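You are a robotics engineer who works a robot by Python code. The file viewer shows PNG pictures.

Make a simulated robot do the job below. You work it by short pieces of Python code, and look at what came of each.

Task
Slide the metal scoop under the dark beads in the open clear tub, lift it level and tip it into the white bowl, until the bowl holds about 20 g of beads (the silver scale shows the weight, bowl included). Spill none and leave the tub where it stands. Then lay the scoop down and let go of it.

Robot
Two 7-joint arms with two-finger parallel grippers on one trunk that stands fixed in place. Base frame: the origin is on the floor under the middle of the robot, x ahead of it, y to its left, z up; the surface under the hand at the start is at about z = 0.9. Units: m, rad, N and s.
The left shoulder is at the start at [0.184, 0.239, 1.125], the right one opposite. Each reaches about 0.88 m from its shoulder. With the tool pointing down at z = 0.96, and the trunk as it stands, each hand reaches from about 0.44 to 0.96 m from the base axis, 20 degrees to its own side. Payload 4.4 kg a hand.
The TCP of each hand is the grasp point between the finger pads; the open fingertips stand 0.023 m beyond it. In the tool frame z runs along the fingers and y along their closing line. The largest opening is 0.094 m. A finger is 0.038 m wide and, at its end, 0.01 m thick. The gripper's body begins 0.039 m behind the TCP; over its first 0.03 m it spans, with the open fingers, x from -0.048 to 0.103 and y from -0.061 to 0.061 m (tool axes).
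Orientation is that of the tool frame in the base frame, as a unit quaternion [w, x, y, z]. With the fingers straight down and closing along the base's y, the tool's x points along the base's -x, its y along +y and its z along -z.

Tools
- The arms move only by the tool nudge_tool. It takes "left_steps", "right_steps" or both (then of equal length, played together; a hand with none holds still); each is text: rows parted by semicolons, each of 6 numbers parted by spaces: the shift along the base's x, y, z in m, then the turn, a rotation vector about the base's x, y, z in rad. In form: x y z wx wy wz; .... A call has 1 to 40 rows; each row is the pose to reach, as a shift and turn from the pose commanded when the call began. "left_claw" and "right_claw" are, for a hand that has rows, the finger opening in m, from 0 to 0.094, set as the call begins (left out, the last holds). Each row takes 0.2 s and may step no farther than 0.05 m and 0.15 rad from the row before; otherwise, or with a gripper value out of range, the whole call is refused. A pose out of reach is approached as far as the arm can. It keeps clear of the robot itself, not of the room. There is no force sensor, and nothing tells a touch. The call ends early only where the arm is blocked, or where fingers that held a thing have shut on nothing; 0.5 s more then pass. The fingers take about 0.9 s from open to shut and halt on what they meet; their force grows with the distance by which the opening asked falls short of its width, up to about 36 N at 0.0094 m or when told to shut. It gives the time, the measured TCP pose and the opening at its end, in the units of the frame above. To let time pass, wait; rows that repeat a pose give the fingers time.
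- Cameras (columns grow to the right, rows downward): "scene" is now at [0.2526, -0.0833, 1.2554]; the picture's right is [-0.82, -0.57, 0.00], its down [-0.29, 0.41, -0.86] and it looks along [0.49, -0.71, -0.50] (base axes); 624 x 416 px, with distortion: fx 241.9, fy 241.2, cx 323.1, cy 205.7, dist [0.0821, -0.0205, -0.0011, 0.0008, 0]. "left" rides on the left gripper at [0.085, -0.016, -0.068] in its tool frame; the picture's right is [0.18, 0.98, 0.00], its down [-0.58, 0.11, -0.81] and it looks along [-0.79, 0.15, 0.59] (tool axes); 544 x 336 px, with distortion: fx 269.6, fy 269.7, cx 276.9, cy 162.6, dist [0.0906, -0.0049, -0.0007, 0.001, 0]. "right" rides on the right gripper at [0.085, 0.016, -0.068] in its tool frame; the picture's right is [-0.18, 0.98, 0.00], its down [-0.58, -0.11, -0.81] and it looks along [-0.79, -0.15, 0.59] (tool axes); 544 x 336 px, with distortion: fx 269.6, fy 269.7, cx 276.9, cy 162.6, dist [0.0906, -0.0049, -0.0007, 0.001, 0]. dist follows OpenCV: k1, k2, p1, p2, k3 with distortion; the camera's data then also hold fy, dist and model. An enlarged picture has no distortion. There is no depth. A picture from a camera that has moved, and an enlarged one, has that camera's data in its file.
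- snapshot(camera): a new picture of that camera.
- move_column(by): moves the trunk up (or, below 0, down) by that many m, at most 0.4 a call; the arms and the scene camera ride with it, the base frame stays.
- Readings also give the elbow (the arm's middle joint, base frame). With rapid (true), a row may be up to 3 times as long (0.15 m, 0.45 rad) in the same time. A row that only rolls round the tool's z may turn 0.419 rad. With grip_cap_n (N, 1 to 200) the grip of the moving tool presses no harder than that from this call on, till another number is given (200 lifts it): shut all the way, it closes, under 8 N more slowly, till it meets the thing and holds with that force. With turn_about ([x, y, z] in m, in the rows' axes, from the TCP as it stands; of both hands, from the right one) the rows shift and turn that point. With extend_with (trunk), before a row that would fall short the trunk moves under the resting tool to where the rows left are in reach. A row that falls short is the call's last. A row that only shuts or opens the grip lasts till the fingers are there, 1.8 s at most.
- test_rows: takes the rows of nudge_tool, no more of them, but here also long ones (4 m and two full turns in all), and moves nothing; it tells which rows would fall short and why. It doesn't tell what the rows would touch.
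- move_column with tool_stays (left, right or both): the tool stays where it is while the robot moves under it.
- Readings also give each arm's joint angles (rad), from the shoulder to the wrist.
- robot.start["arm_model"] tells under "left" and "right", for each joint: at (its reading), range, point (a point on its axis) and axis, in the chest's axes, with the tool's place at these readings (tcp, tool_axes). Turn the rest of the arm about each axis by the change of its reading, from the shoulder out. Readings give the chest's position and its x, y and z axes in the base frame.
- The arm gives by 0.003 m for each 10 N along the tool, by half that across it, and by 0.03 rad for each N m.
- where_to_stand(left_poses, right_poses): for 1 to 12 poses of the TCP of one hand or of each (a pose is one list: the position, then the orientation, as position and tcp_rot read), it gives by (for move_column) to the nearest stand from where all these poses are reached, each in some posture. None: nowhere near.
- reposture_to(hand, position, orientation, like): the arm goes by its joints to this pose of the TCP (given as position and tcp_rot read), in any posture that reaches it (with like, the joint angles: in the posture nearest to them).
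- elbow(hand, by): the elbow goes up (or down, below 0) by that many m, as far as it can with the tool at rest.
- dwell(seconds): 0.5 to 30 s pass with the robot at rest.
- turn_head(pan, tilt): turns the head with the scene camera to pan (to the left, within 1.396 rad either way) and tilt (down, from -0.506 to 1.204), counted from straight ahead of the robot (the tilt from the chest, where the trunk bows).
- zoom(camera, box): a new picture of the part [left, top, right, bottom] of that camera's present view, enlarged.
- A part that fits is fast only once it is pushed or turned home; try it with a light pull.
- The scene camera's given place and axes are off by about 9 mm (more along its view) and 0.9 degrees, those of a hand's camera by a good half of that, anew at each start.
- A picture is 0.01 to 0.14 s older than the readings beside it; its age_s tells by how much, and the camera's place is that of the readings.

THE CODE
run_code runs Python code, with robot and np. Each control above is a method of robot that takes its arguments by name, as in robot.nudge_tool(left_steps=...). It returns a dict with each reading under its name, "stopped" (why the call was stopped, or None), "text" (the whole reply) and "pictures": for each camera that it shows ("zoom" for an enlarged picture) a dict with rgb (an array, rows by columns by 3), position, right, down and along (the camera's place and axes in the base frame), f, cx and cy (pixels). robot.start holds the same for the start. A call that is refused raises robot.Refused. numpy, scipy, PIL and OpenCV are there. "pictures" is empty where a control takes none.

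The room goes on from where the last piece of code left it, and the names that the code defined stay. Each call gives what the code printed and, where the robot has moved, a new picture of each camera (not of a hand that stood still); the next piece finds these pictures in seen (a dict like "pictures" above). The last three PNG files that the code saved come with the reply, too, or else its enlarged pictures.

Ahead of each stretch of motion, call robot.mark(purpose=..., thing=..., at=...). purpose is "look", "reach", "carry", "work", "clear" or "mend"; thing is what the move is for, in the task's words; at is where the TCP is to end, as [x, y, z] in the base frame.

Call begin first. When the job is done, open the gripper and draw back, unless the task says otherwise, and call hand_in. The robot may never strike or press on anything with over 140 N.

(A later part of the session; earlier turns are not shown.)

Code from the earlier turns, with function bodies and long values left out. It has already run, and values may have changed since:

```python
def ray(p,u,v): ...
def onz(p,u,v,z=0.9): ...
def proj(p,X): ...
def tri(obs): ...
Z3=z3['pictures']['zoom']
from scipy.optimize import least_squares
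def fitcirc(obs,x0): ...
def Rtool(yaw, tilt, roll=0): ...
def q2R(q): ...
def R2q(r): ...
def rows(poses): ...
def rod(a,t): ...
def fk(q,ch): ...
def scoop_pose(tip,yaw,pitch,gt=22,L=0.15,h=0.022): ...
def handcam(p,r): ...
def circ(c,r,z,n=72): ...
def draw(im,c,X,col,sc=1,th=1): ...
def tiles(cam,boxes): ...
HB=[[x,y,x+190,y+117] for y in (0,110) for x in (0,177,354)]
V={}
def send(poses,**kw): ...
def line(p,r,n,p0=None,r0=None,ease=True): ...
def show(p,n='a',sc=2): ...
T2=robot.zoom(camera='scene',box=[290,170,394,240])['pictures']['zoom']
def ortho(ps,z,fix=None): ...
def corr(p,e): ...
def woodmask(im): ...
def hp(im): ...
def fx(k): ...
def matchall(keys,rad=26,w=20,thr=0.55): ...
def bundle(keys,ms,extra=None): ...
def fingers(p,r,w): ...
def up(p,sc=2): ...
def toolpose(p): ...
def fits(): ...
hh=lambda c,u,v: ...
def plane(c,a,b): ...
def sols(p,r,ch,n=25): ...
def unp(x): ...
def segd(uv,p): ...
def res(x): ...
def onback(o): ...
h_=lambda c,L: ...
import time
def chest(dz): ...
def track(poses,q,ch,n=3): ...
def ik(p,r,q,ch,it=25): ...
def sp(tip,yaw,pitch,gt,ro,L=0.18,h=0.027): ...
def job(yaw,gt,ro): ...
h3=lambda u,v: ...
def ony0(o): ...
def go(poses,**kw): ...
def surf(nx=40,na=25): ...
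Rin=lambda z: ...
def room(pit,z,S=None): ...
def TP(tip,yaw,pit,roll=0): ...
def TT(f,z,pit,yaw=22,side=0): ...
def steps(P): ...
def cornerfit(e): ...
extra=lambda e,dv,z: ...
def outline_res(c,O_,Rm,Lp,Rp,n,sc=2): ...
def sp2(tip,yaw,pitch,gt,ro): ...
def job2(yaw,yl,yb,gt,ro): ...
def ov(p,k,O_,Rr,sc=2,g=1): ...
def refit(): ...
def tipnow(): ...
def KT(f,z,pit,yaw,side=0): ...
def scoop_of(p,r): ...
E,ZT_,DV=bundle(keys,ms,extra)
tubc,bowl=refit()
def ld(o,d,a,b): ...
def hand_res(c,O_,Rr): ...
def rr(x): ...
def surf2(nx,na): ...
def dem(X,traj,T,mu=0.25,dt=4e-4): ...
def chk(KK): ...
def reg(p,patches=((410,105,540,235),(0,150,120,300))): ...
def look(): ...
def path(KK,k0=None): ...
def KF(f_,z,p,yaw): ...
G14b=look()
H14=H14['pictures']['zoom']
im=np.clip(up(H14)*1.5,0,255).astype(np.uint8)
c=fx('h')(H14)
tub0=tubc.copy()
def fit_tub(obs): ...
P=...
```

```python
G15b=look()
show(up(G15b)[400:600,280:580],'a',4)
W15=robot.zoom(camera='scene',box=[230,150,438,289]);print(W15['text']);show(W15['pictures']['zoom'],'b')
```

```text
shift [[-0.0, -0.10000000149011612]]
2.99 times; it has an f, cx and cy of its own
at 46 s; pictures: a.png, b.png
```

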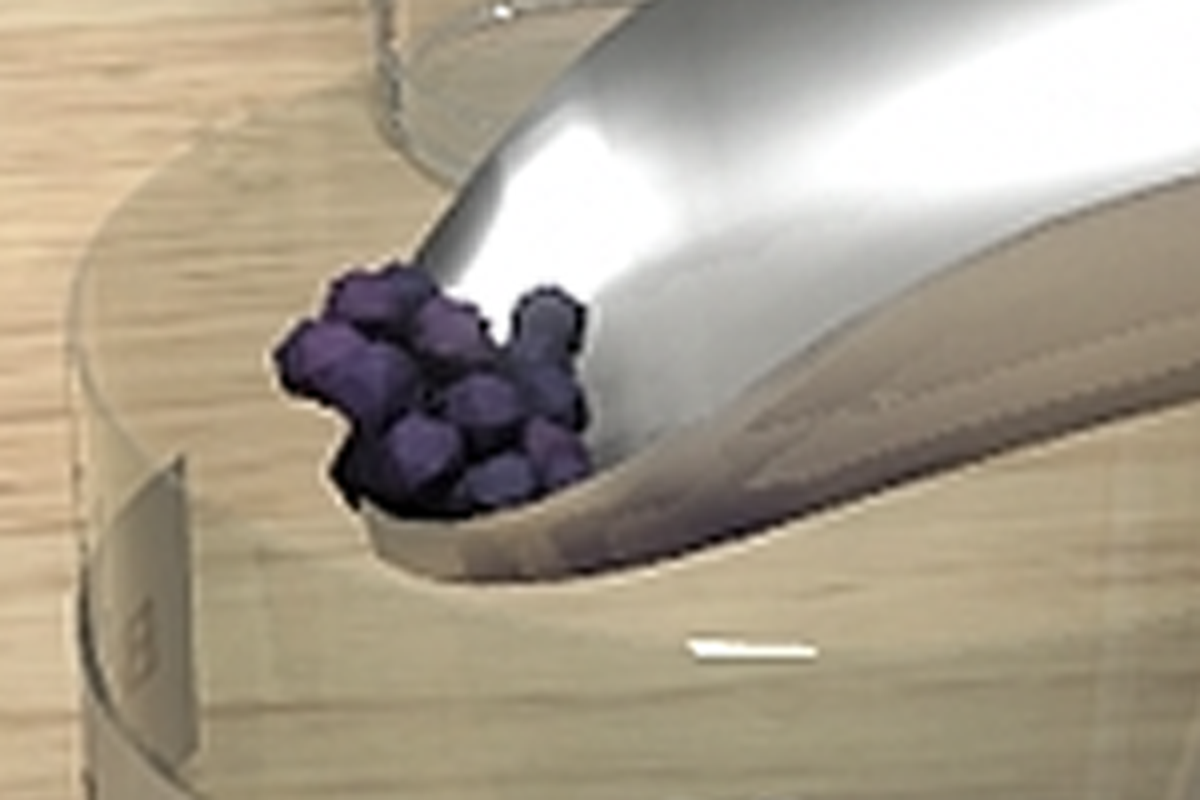

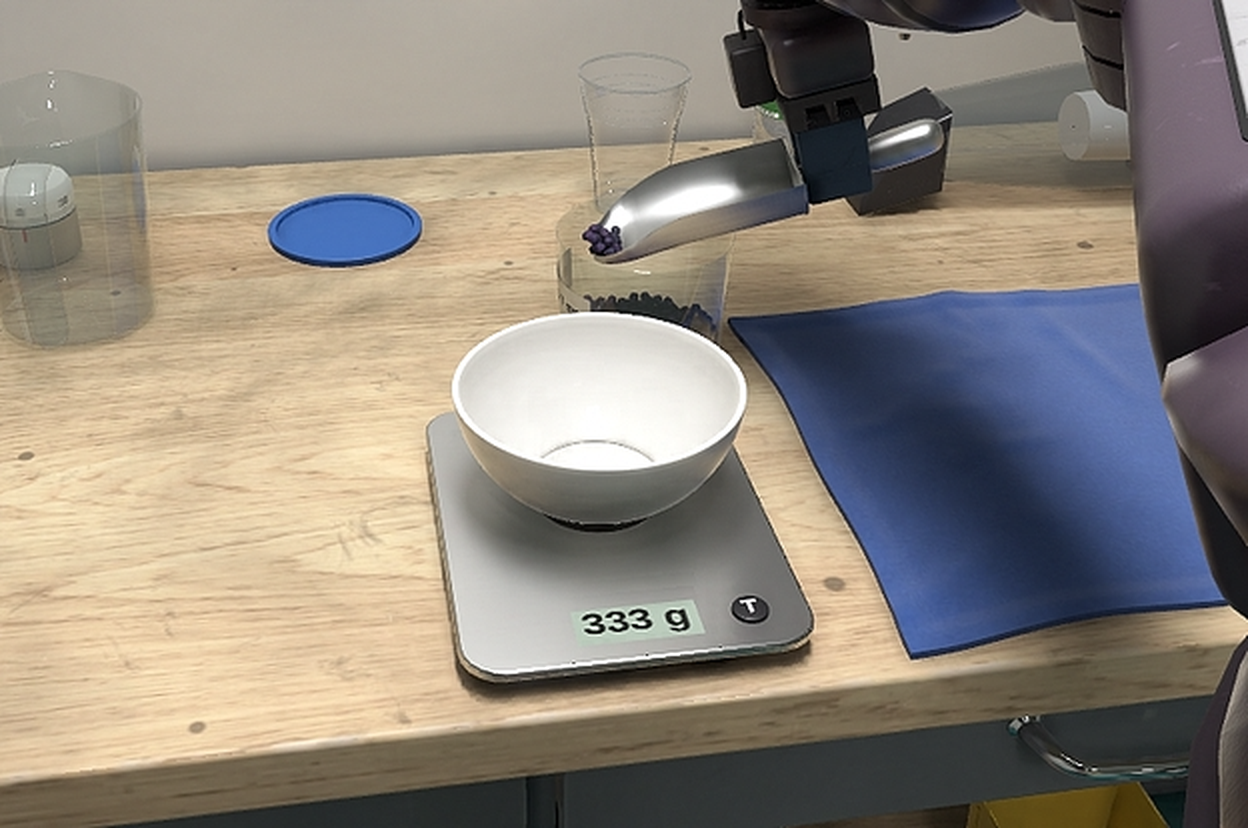

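```python
tubc[:2]=fit_tub(h_(G15b,[(297,480),(651,492),(468,562)]))
P=path([(0.6,KF(.026,.088,6,36)),(1.0,KF(.022,.108,-2,35)),(1.6,KF(.018,.138,-10,34))])
robot.mark(purpose='carry',thing='dark beads in the metal scoop',at=list(P[-1][0]))
r16=go(P);G16=look();show(G16,'a')
```

```text
tub moved [4.8849 4.7183] [-0.2 -0.2  0. ]
t 48.4 stopped None pos [ 0.4634 -0.8357  1.042 ] err [-0.0013 -0.0015  0.0007] rot err [ 0.0018 -0.0053 -0.002 ] w 0.0178 q [0.813, 1.618, -1.087, 0.717, 2.15, -1.311, -1.354]
shift [[0.10000000149011612, -0.0]]
at 49 s; pictures: scene, right, b.png, a.png
```

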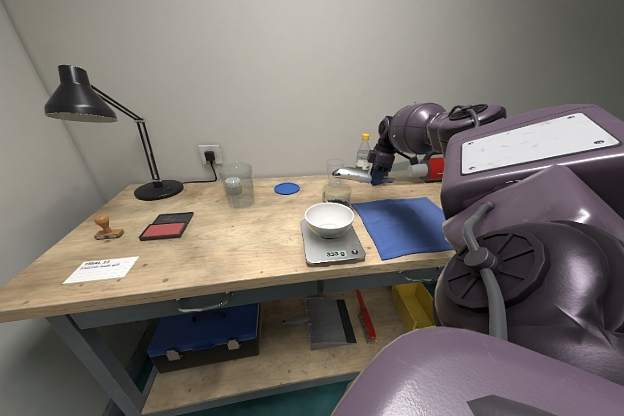

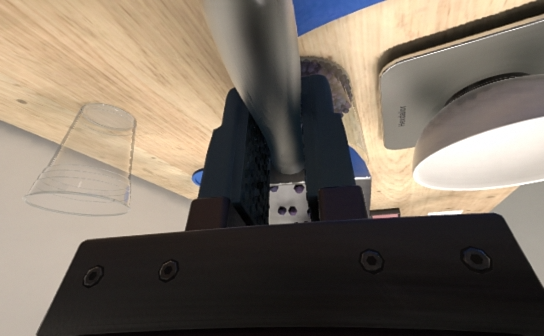

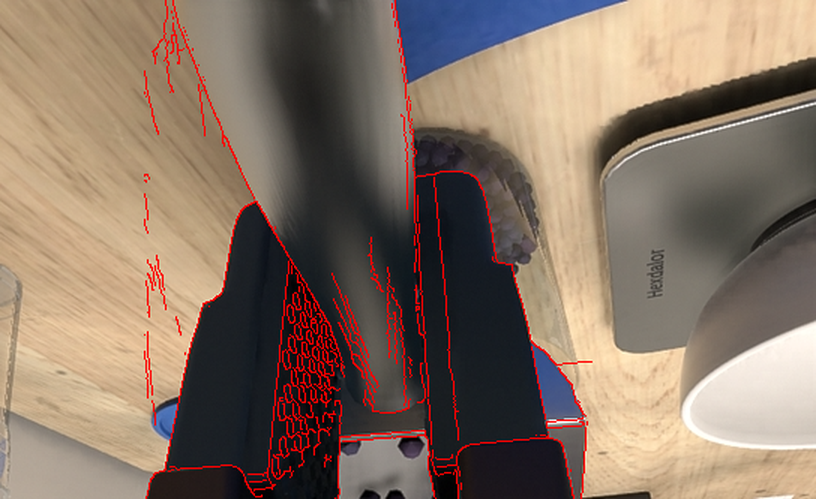

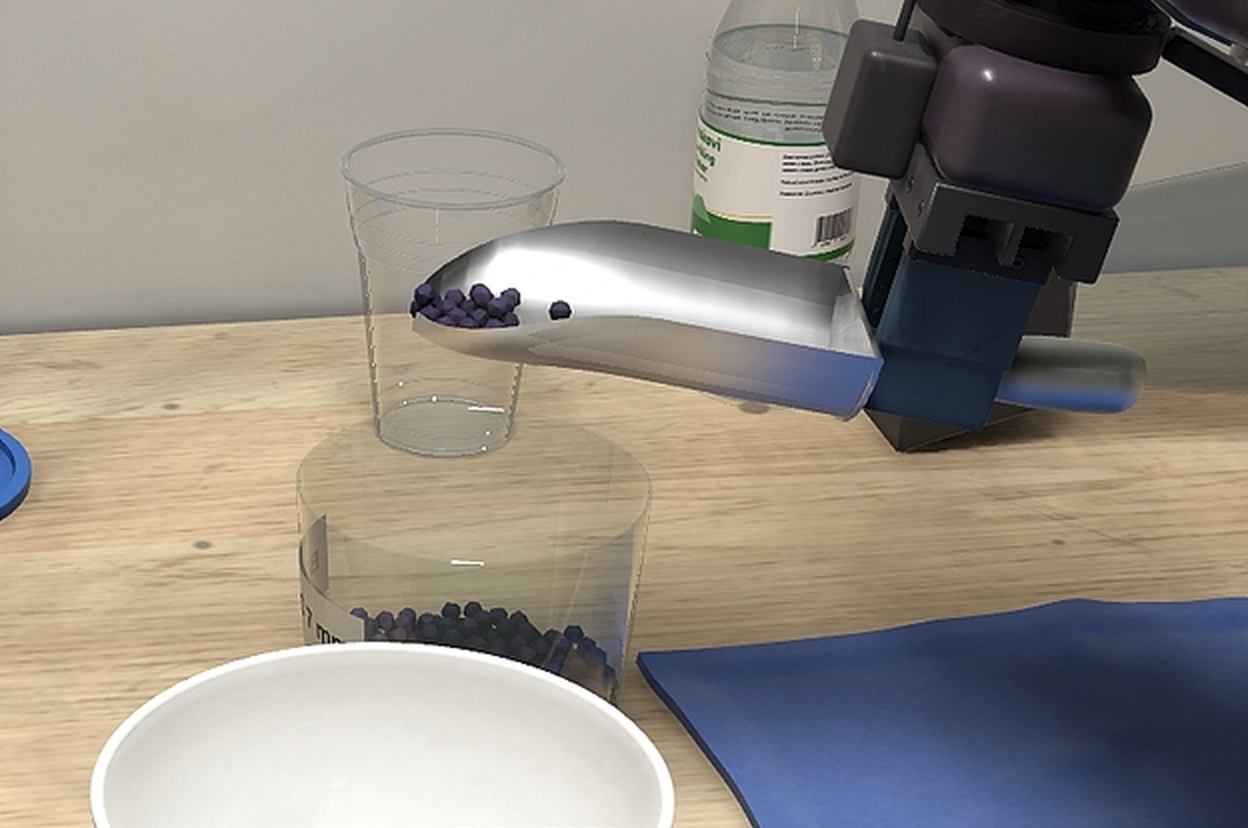

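```python
G16b=look();show(up(G16b)[180:460,380:920],'a',2.6)
H16=robot.zoom(camera='right',box=[240,170,340,232]);print(H16['text']);show(H16['pictures']['zoom'],'b',1)
H16t=robot.zoom(camera='right',box=[280,30,520,200]);show(H16t['pictures']['zoom'],'c',2)
```

```text
shift [[0.0, -0.10000000149011612]]
5.40 times; it has an f, cx and cy of its own
at 50 s; pictures: a.png, b.png, c.png
```

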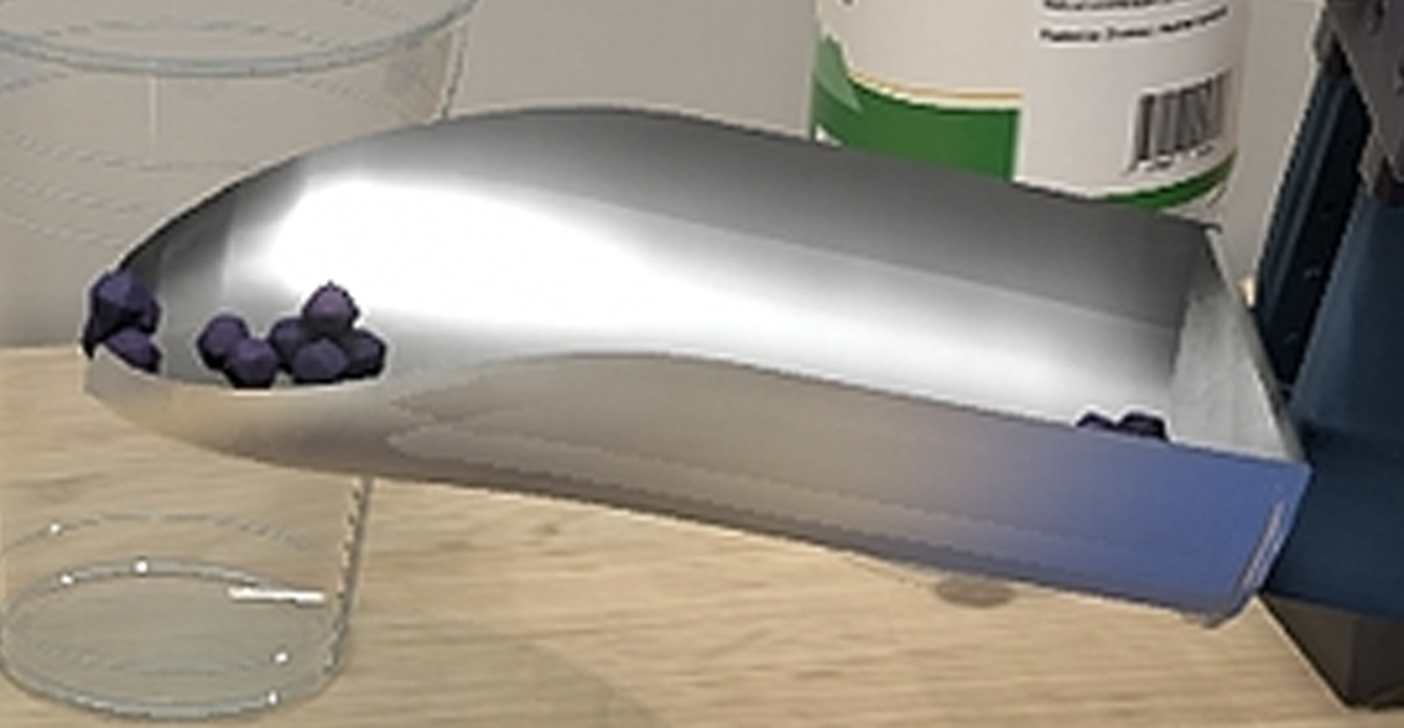

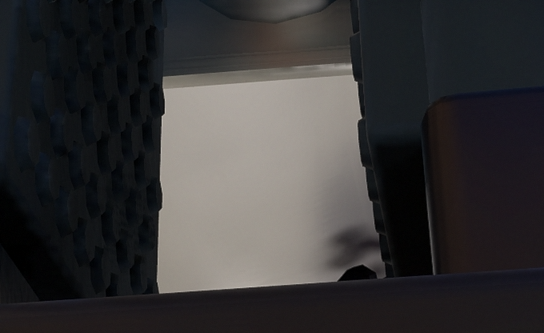

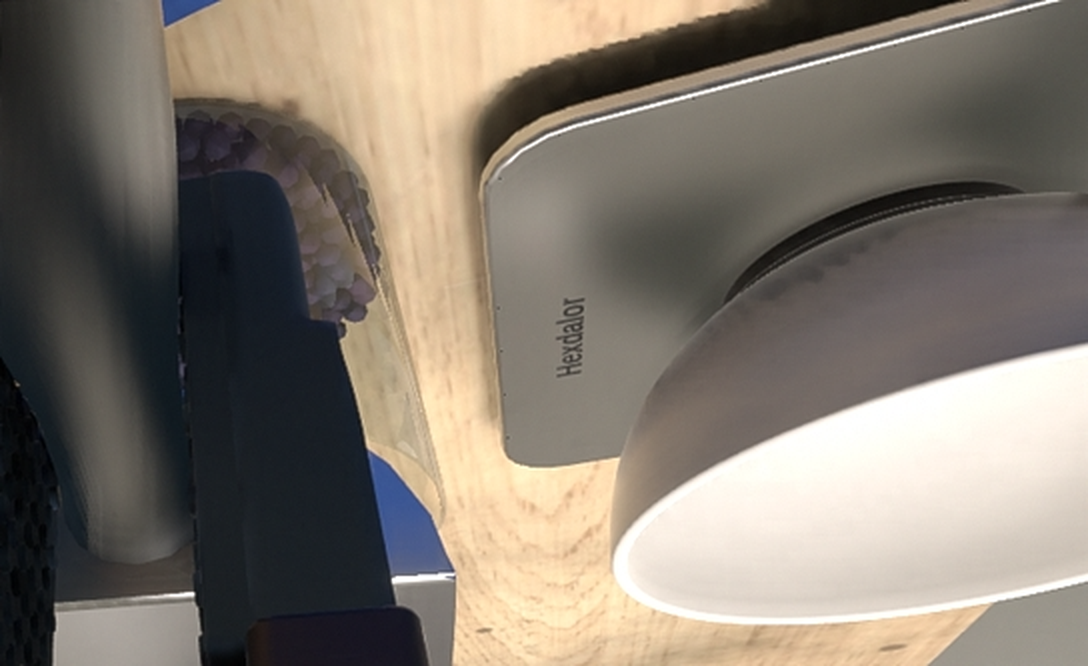

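```python
def KBW(f_,z,p,yaw):
    return np.array([bowl[0]+f_*np.cos(np.radians(yaw)),bowl[1]+f_*np.sin(np.radians(yaw)),z,yaw,p,0])
k0=tipnow();kb=KBW(.008,1.036,-8,45)
P=path([(0.4,k0+(kb-k0)*0.05),(1.4,k0+(kb-k0)*0.55),(2.4,kb),(3.2,KBW(.008,1.006,0,46)),(4.2,KBW(.008,.989,10,47)),(5.2,KBW(.008,.974,21,48))])
print(robot.test_rows(right_steps=rows(P+[TP(k[:3],*k[3:]) for k in (KBW(.008,.957,45,54),KBW(.005,.957,60,60))]))['text'])
robot.mark(purpose='carry',thing='dark beads to the white bowl',at=list(P[-1][0]))
r17=go(P)
def lookb(n='a'):
    z=robot.zoom(camera='scene',box=[275,180,410,270]);show(z['pictures']['zoom'],n);return z['pictures']['zoom']
B17=lookb()
```

```text
every row is in reach
t 55.6 stopped None pos [ 0.4172 -0.6918  1.0535] err [-0.0017 -0.0013  0.0019] rot err [-0.0032 -0.0021  0.0017] w 0.0178 q [0.641, 1.885, -0.932, 1.625, 1.595, -1.388, -0.808]
at 56 s; pictures: scene, right, a.png
```

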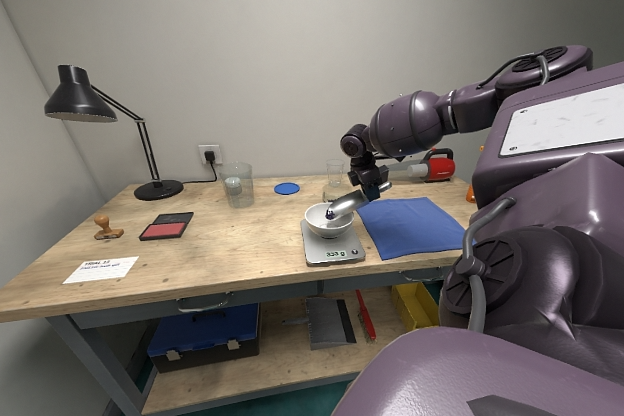

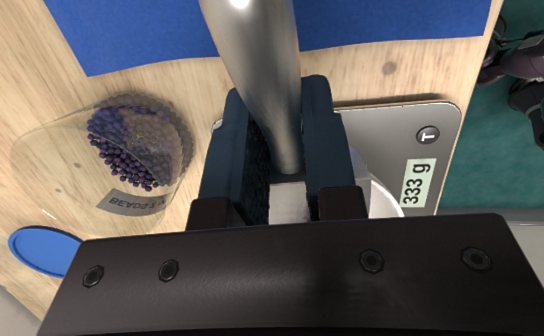

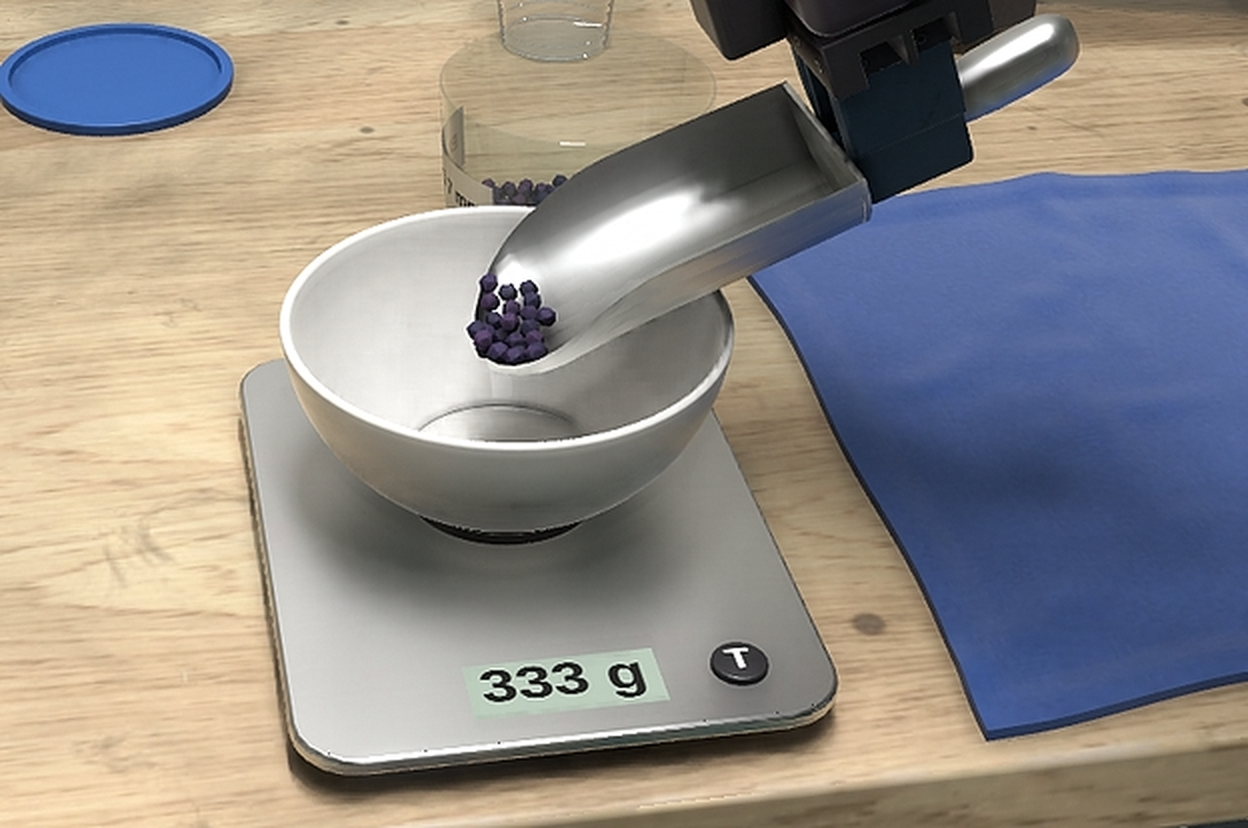

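```python
TB=[0,70,270,237]
H17t=robot.zoom(camera='right',box=TB)['pictures']['zoom'];V['h17']=tiles('right',HB)
im=up(H17t,3);c=fx('h')(H17t);draw(im,c,circ(tubc,tubc[3],tubc[2]),(0,200,0),3);draw(im,c,circ(tubc,0.049,ZT_),(0,200,0),3);show(im,'b',1)
P=path([(0.8,KBW(.008,.962,31,50)),(1.6,KBW(.008,.954,42,53))])
robot.mark(purpose='work',thing='dark beads into the white bowl',at=list(P[-1][0]))
r18=go(P);B18=lookb()
```

```text
t 57.9 stopped None pos [ 0.4484 -0.6696  1.0747] err [-0.0008 -0.0015  0.0012] rot err [ 0.0009 -0.0047 -0.003 ] w 0.0178 q [0.827, 1.723, -0.969, 1.649, 1.239, -1.796, -0.752]
at 58 s; pictures: scene, right, b.png, a.png
```

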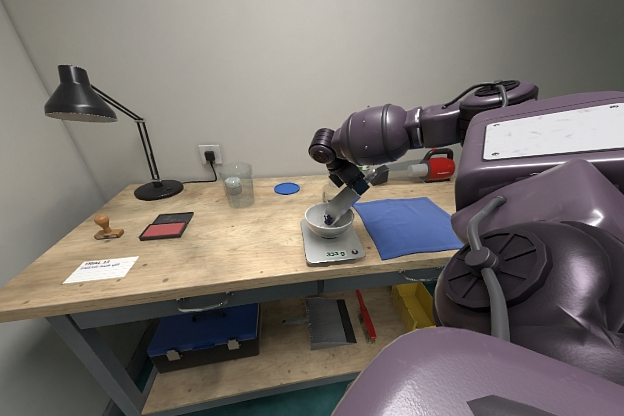

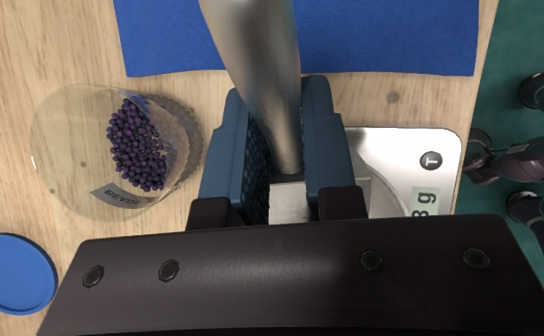

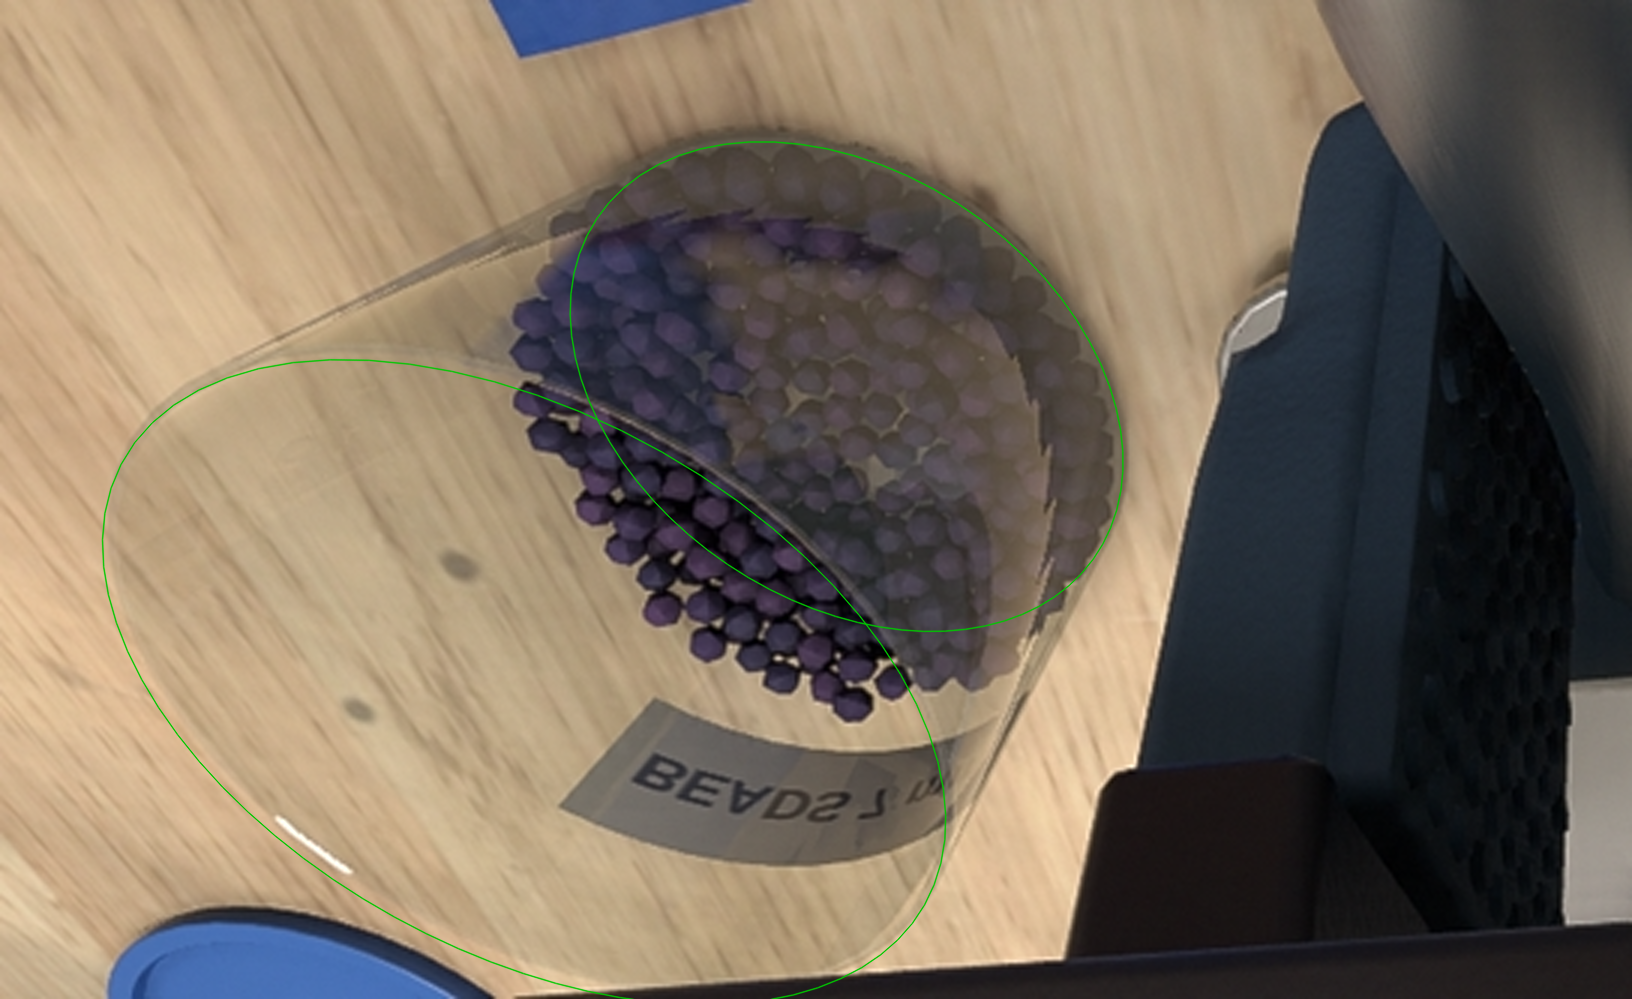

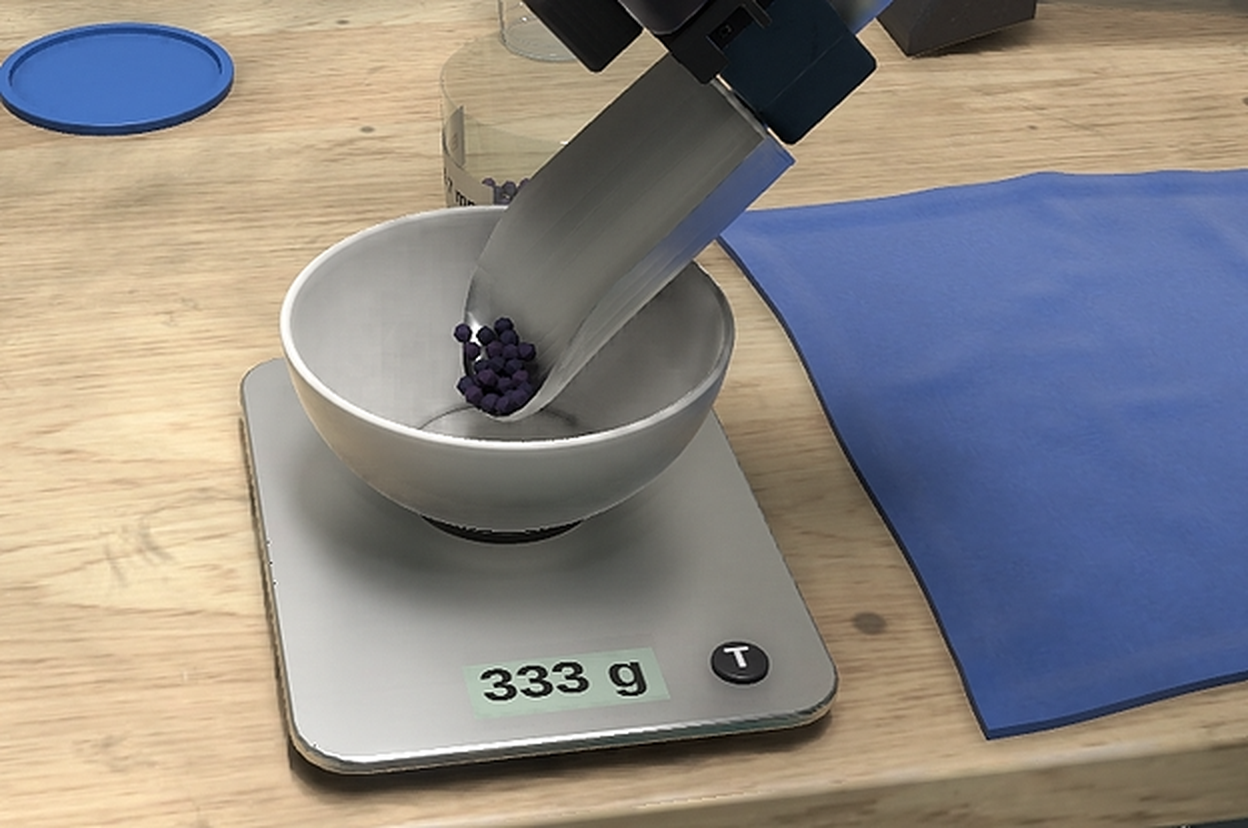

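```python
z=robot.zoom(camera='scene',box=[280,195,384,265])['pictures']['zoom'];show(z,'a')
H18t=robot.zoom(camera='right',box=TB)['pictures']['zoom'];V['h18']=tiles('right',HB);show(H18t,'b',3)
for p,y,ro in [(60,60,0),(70,65,0),(70,75,0),(80,75,0),(80,85,0),(90,90,0),(65,55,-20)]:
    k=KBW(.0,.95,p,y);k[5]=ro
    print(p,y,ro,robot.test_rows(right_steps=rows(path([(1.0,k)])))['text'])
```

```text
60 60 0 every row is in reach
70 65 0 every row is in reach
70 75 0 every row is in reach
80 75 0 every row is in reach
80 85 0 every row is in reach
90 90 0 every row is in reach
65 55 -20 every row is in reach
at 58 s; pictures: scene, a.png, b.png
```

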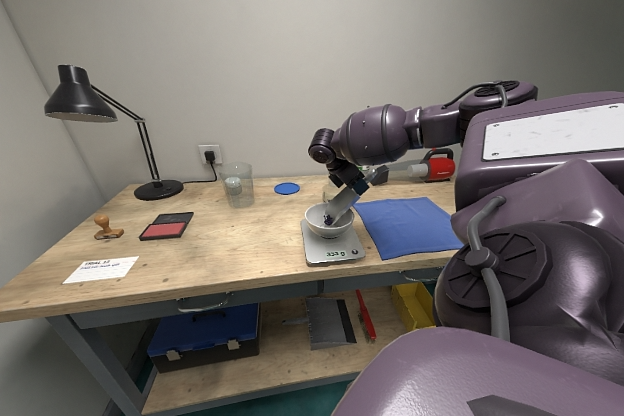

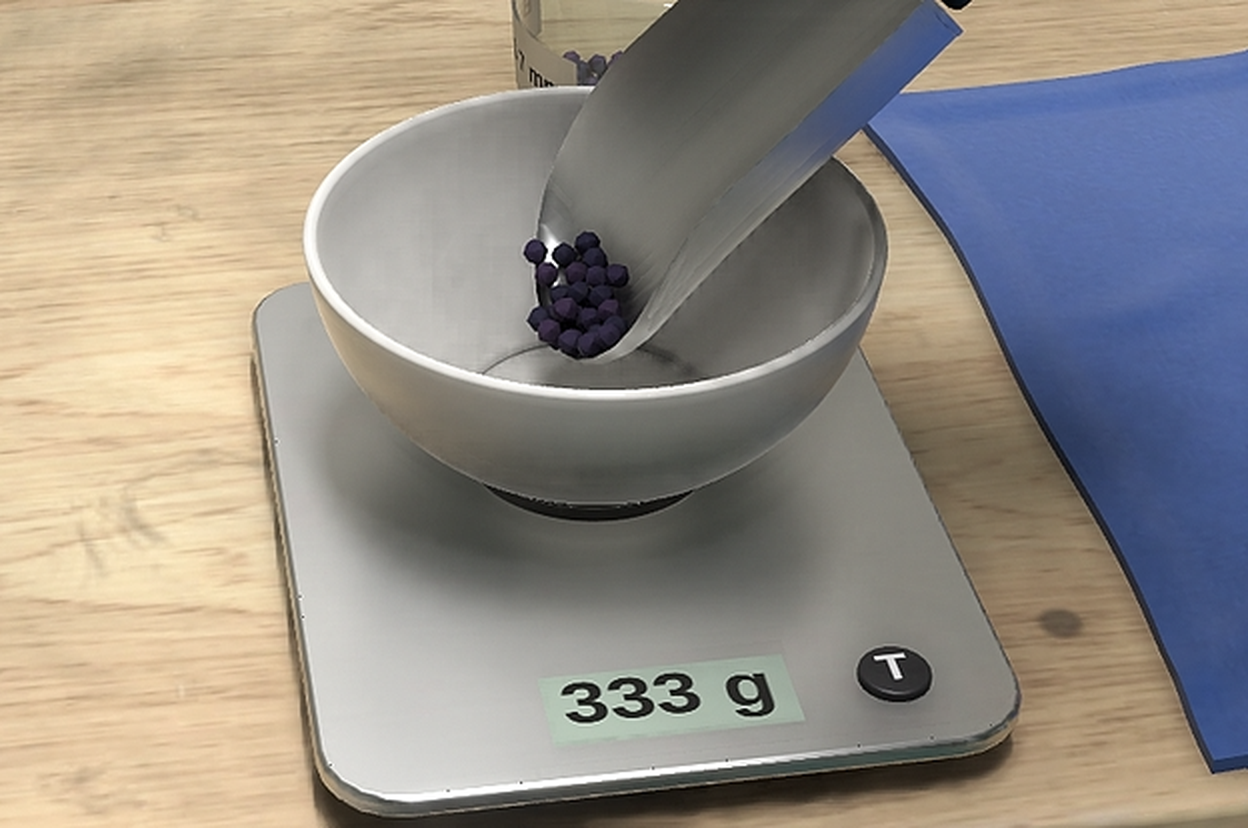

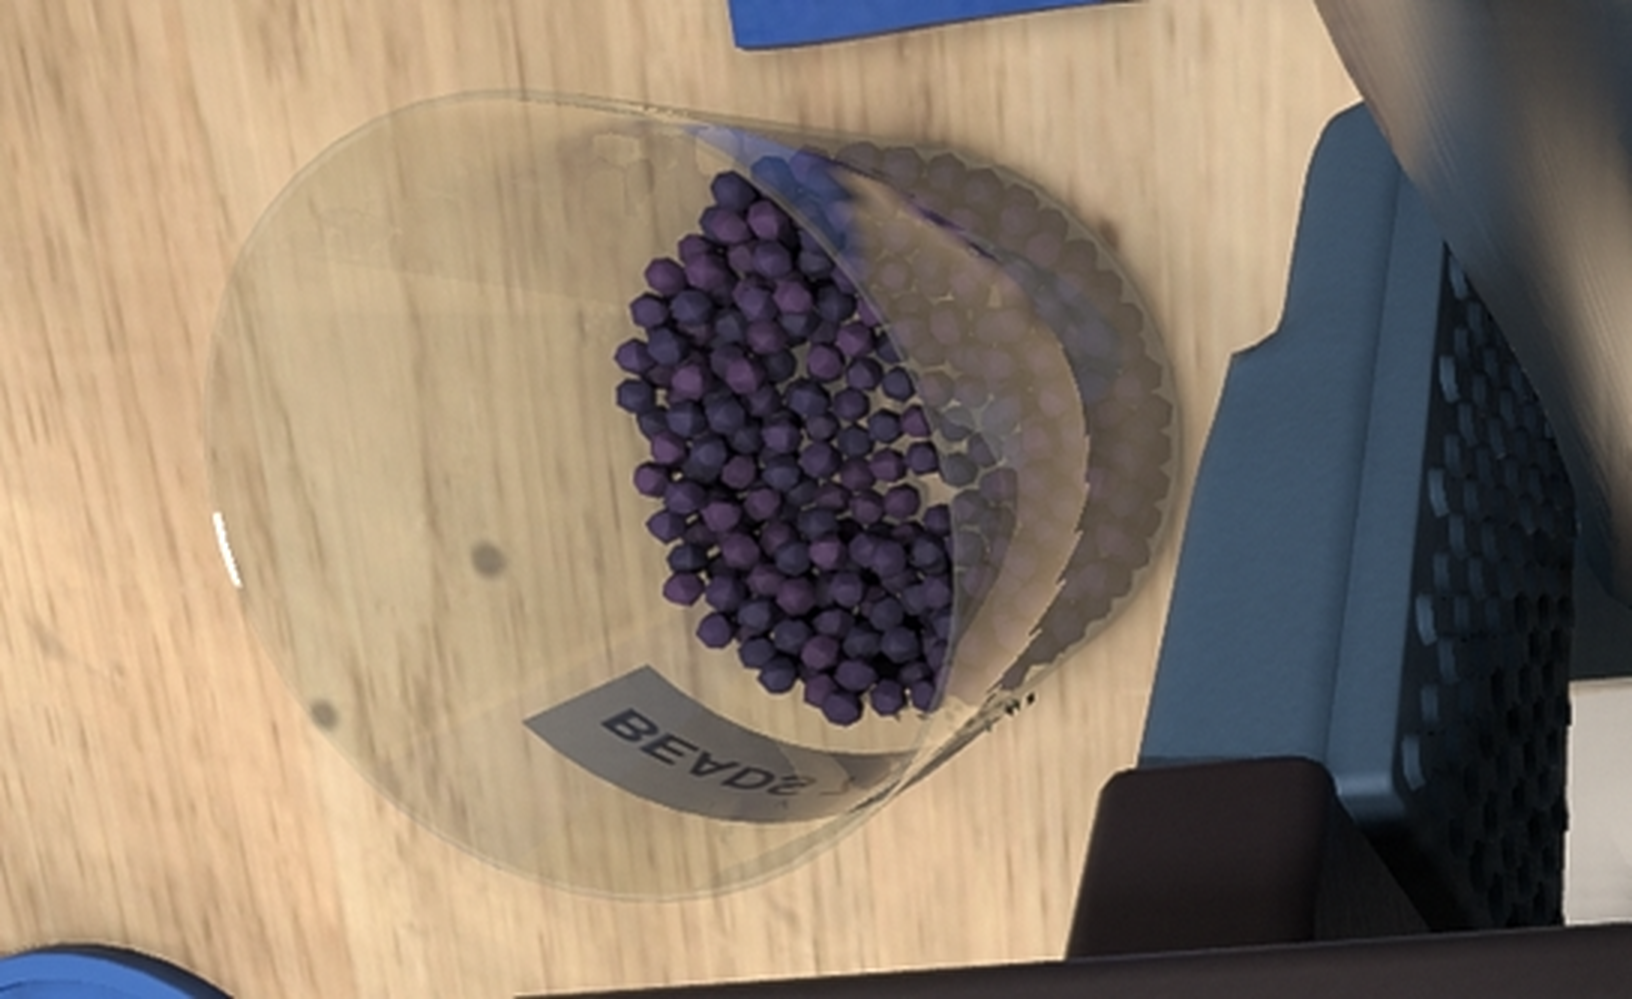

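```python
bb,_=fitcirc(h_(fx('s2')(T2),[(370,662),(480,631),(590,668)])+[(fx('h0')(Z3),u,v) for u,v in [(238,72),(285,118),(327,88),(275,41)]],[0.501,-0.598,0.93,0.03]);print('bowl bottom',bb,_)
ZL=max(0.954,bb[2]+0.022)
P=path([(0.8,KBW(.004,ZL,52,57)),(1.6,KBW(.0,ZL,62,62))])
robot.mark(purpose='work',thing='dark beads into the white bowl',at=list(P[-1][0]))
r19=go(P)
def lookb(n='a'):
    z=robot.zoom(camera='scene',box=[280,195,384,265]);show(z['pictures']['zoom'],n);return z['pictures']['zoom']
time.sleep(1.2);B19=lookb()
```

```text
bowl bottom [ 0.5018 -0.5991  0.9302  0.0346] [-1.  -0.7  0.8 -0.3  0.7  0.   0. ]
t 60.2 stopped None pos [ 0.4768 -0.6424  1.1   ] err [-0.002  -0.001   0.0013] rot err [0.0032 0.0011 0.001 ] w 0.0178 q [1.185, 1.627, -1.349, 1.703, 0.972, -2.009, -0.799]
at 60 s; pictures: scene, right, a.png
```

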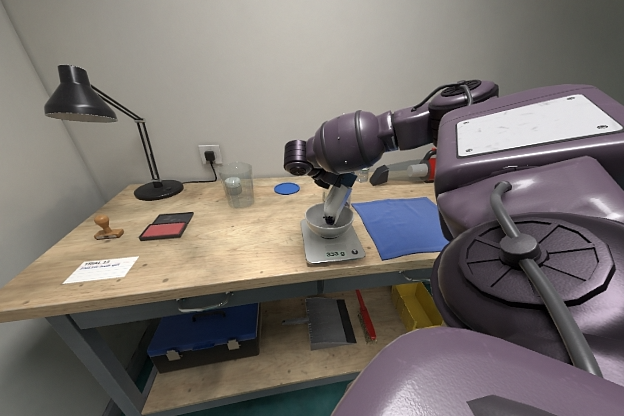

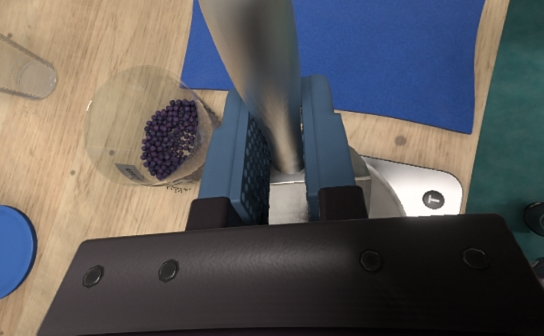

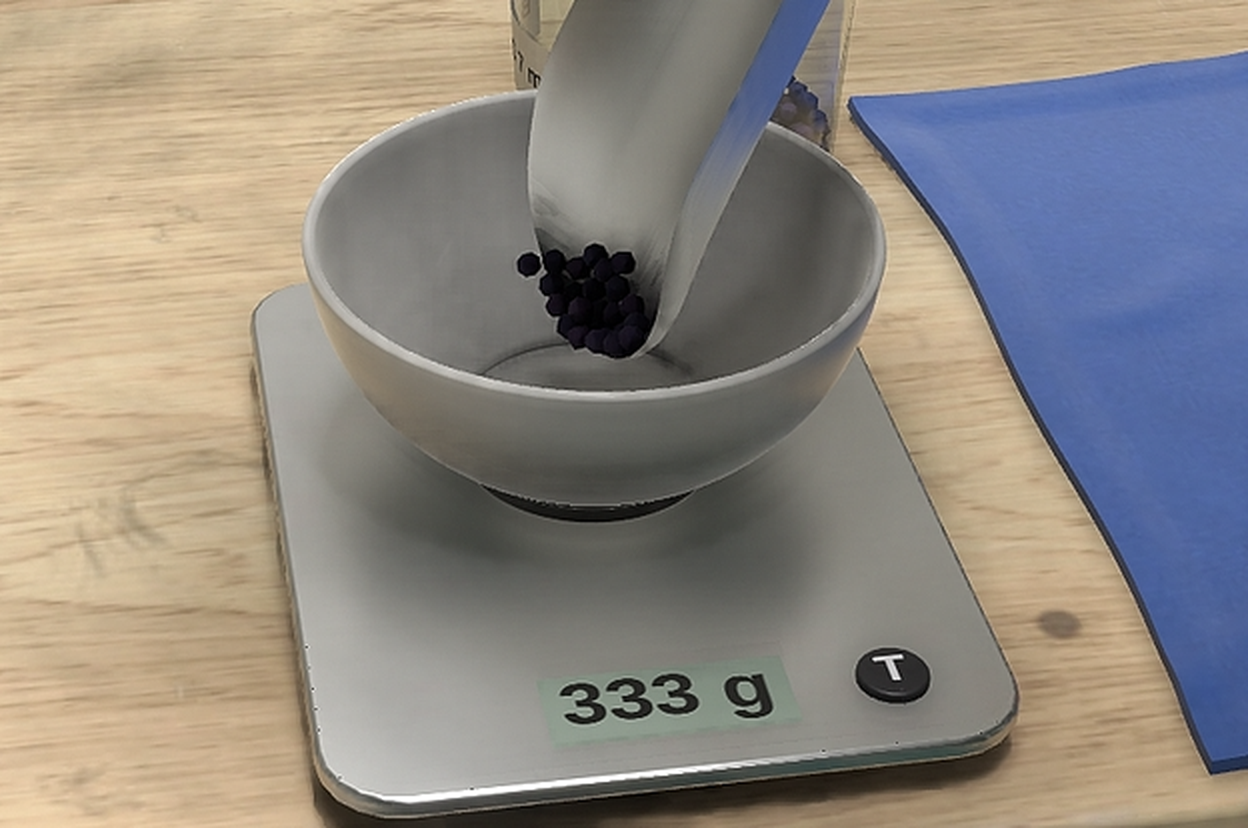

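```python
def inscoop(p,k):
    O_,Rr=scoop_of(*TP(k[:3],*k[3:]));c=fx('s')(p);c['position']=Rr.inv().apply(c['position']-O_)
    for a in ('right','down','along'): c[a]=Rr.inv().apply(c[a])
    return c
ca=inscoop(B17,KBW(.008,.974,21,48));cb=inscoop(z,KBW(.008,.954,42,53));cc=inscoop(B19,KBW(.0,ZL,62,62))
print(tri([hh(ca,488,283),hh(cb,535,251),hh(cc,528,264)]),tri([hh(cb,535,251),hh(cc,528,264)]))
print(tri([hh(ca,508,292),hh(cb,564,255),hh(cc,555,261)]))
print(tri([hh(ca,528,288),hh(cb,587,243),hh(cc,595,254)]))
print(tri([hh(ca,546,316),hh(cb,617,275),hh(cc,623,263)]))
B19b=robot.zoom(camera='scene',box=[280,195,384,265]);print(B19b['text']);B19b=B19b['pictures']['zoom']
gam=lambda im:(255*(im/255.)**0.5).astype(np.uint8)
show(np.hstack([gam(up(z)[190:400,490:700]),gam(up(B19b)[190:400,490:700])]),'a',3.5)
```

```text
(array([ 0.1182, -0.0136, -0.0088]), [0.0011177812889599434, 0.0001382884103208886, 0.0010059881584688643]) (array([ 0.1182, -0.0136, -0.0081]), [0.0004497056706224749, 0.00044970567062250106])
(array([ 0.1132, -0.0079, -0.0118]), [0.000849053452222401, 0.00036059635748948314, 0.0010051317780902054])
(array([ 0.1058, -0.0007, -0.0113]), [0.0016278879934829846, 0.0020005860229536598, 0.003348374564347441])
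(array([ 0.105 ,  0.0042, -0.0199]), [0.0004637700311346161, 0.0007581045422099657, 0.0011148192682669267])
5.92 times; it has an f, cx and cy of its own
at 60 s; pictures: a.png
```

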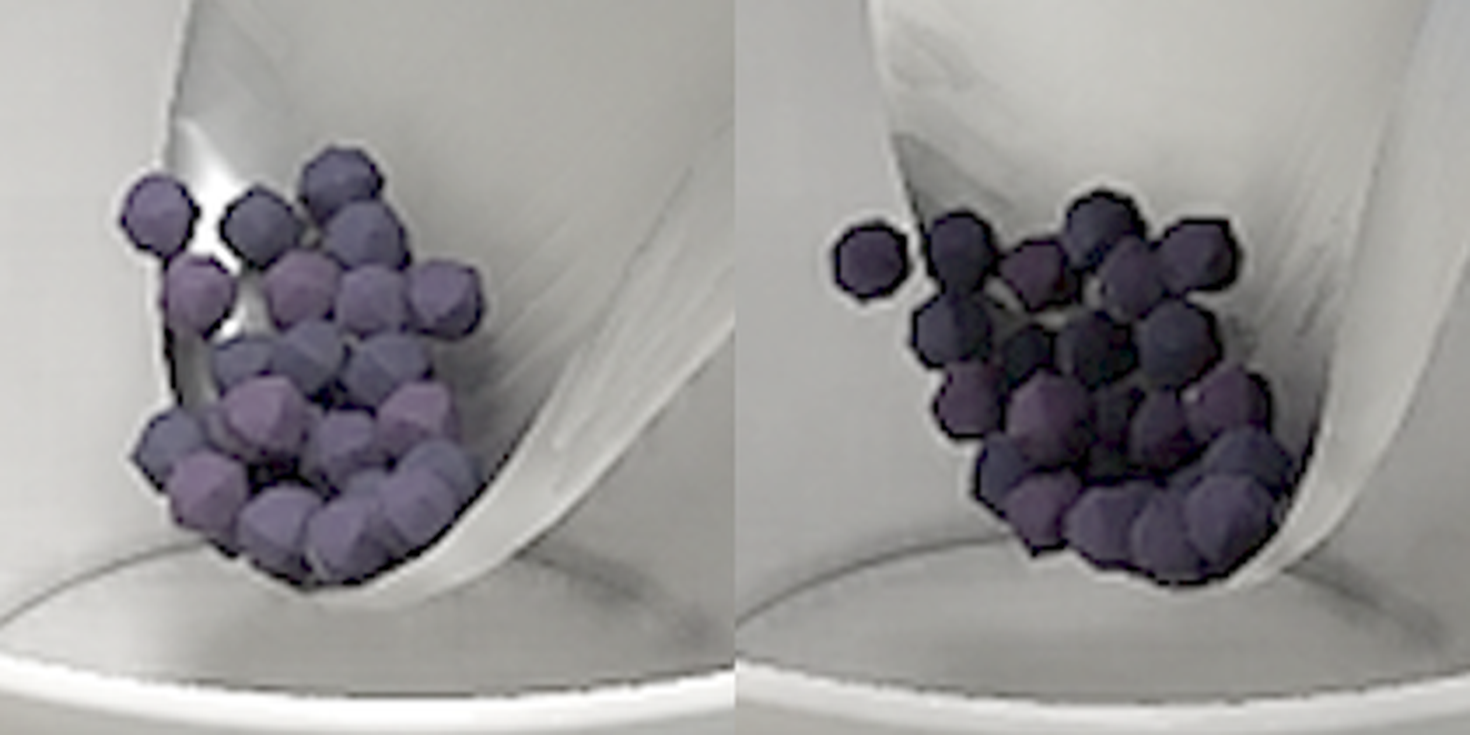

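```python
P=path([(1.0,KBW(-.006,ZL,80,78))])
robot.mark(purpose='work',thing='dark beads into the white bowl',at=list(P[-1][0]))
r20=go(P)
time.sleep(1.2);B20=lookb()
```

```text
t 61.8 stopped None pos [ 0.4988 -0.6074  1.1069] err [-0.0012 -0.0017  0.0004] rot err [0.0077 0.0015 0.0029] w 0.0178 q [1.651, 1.543, -1.995, 1.838, 0.757, -2.005, -0.759]
at 63 s; pictures: scene, right, a.png
```

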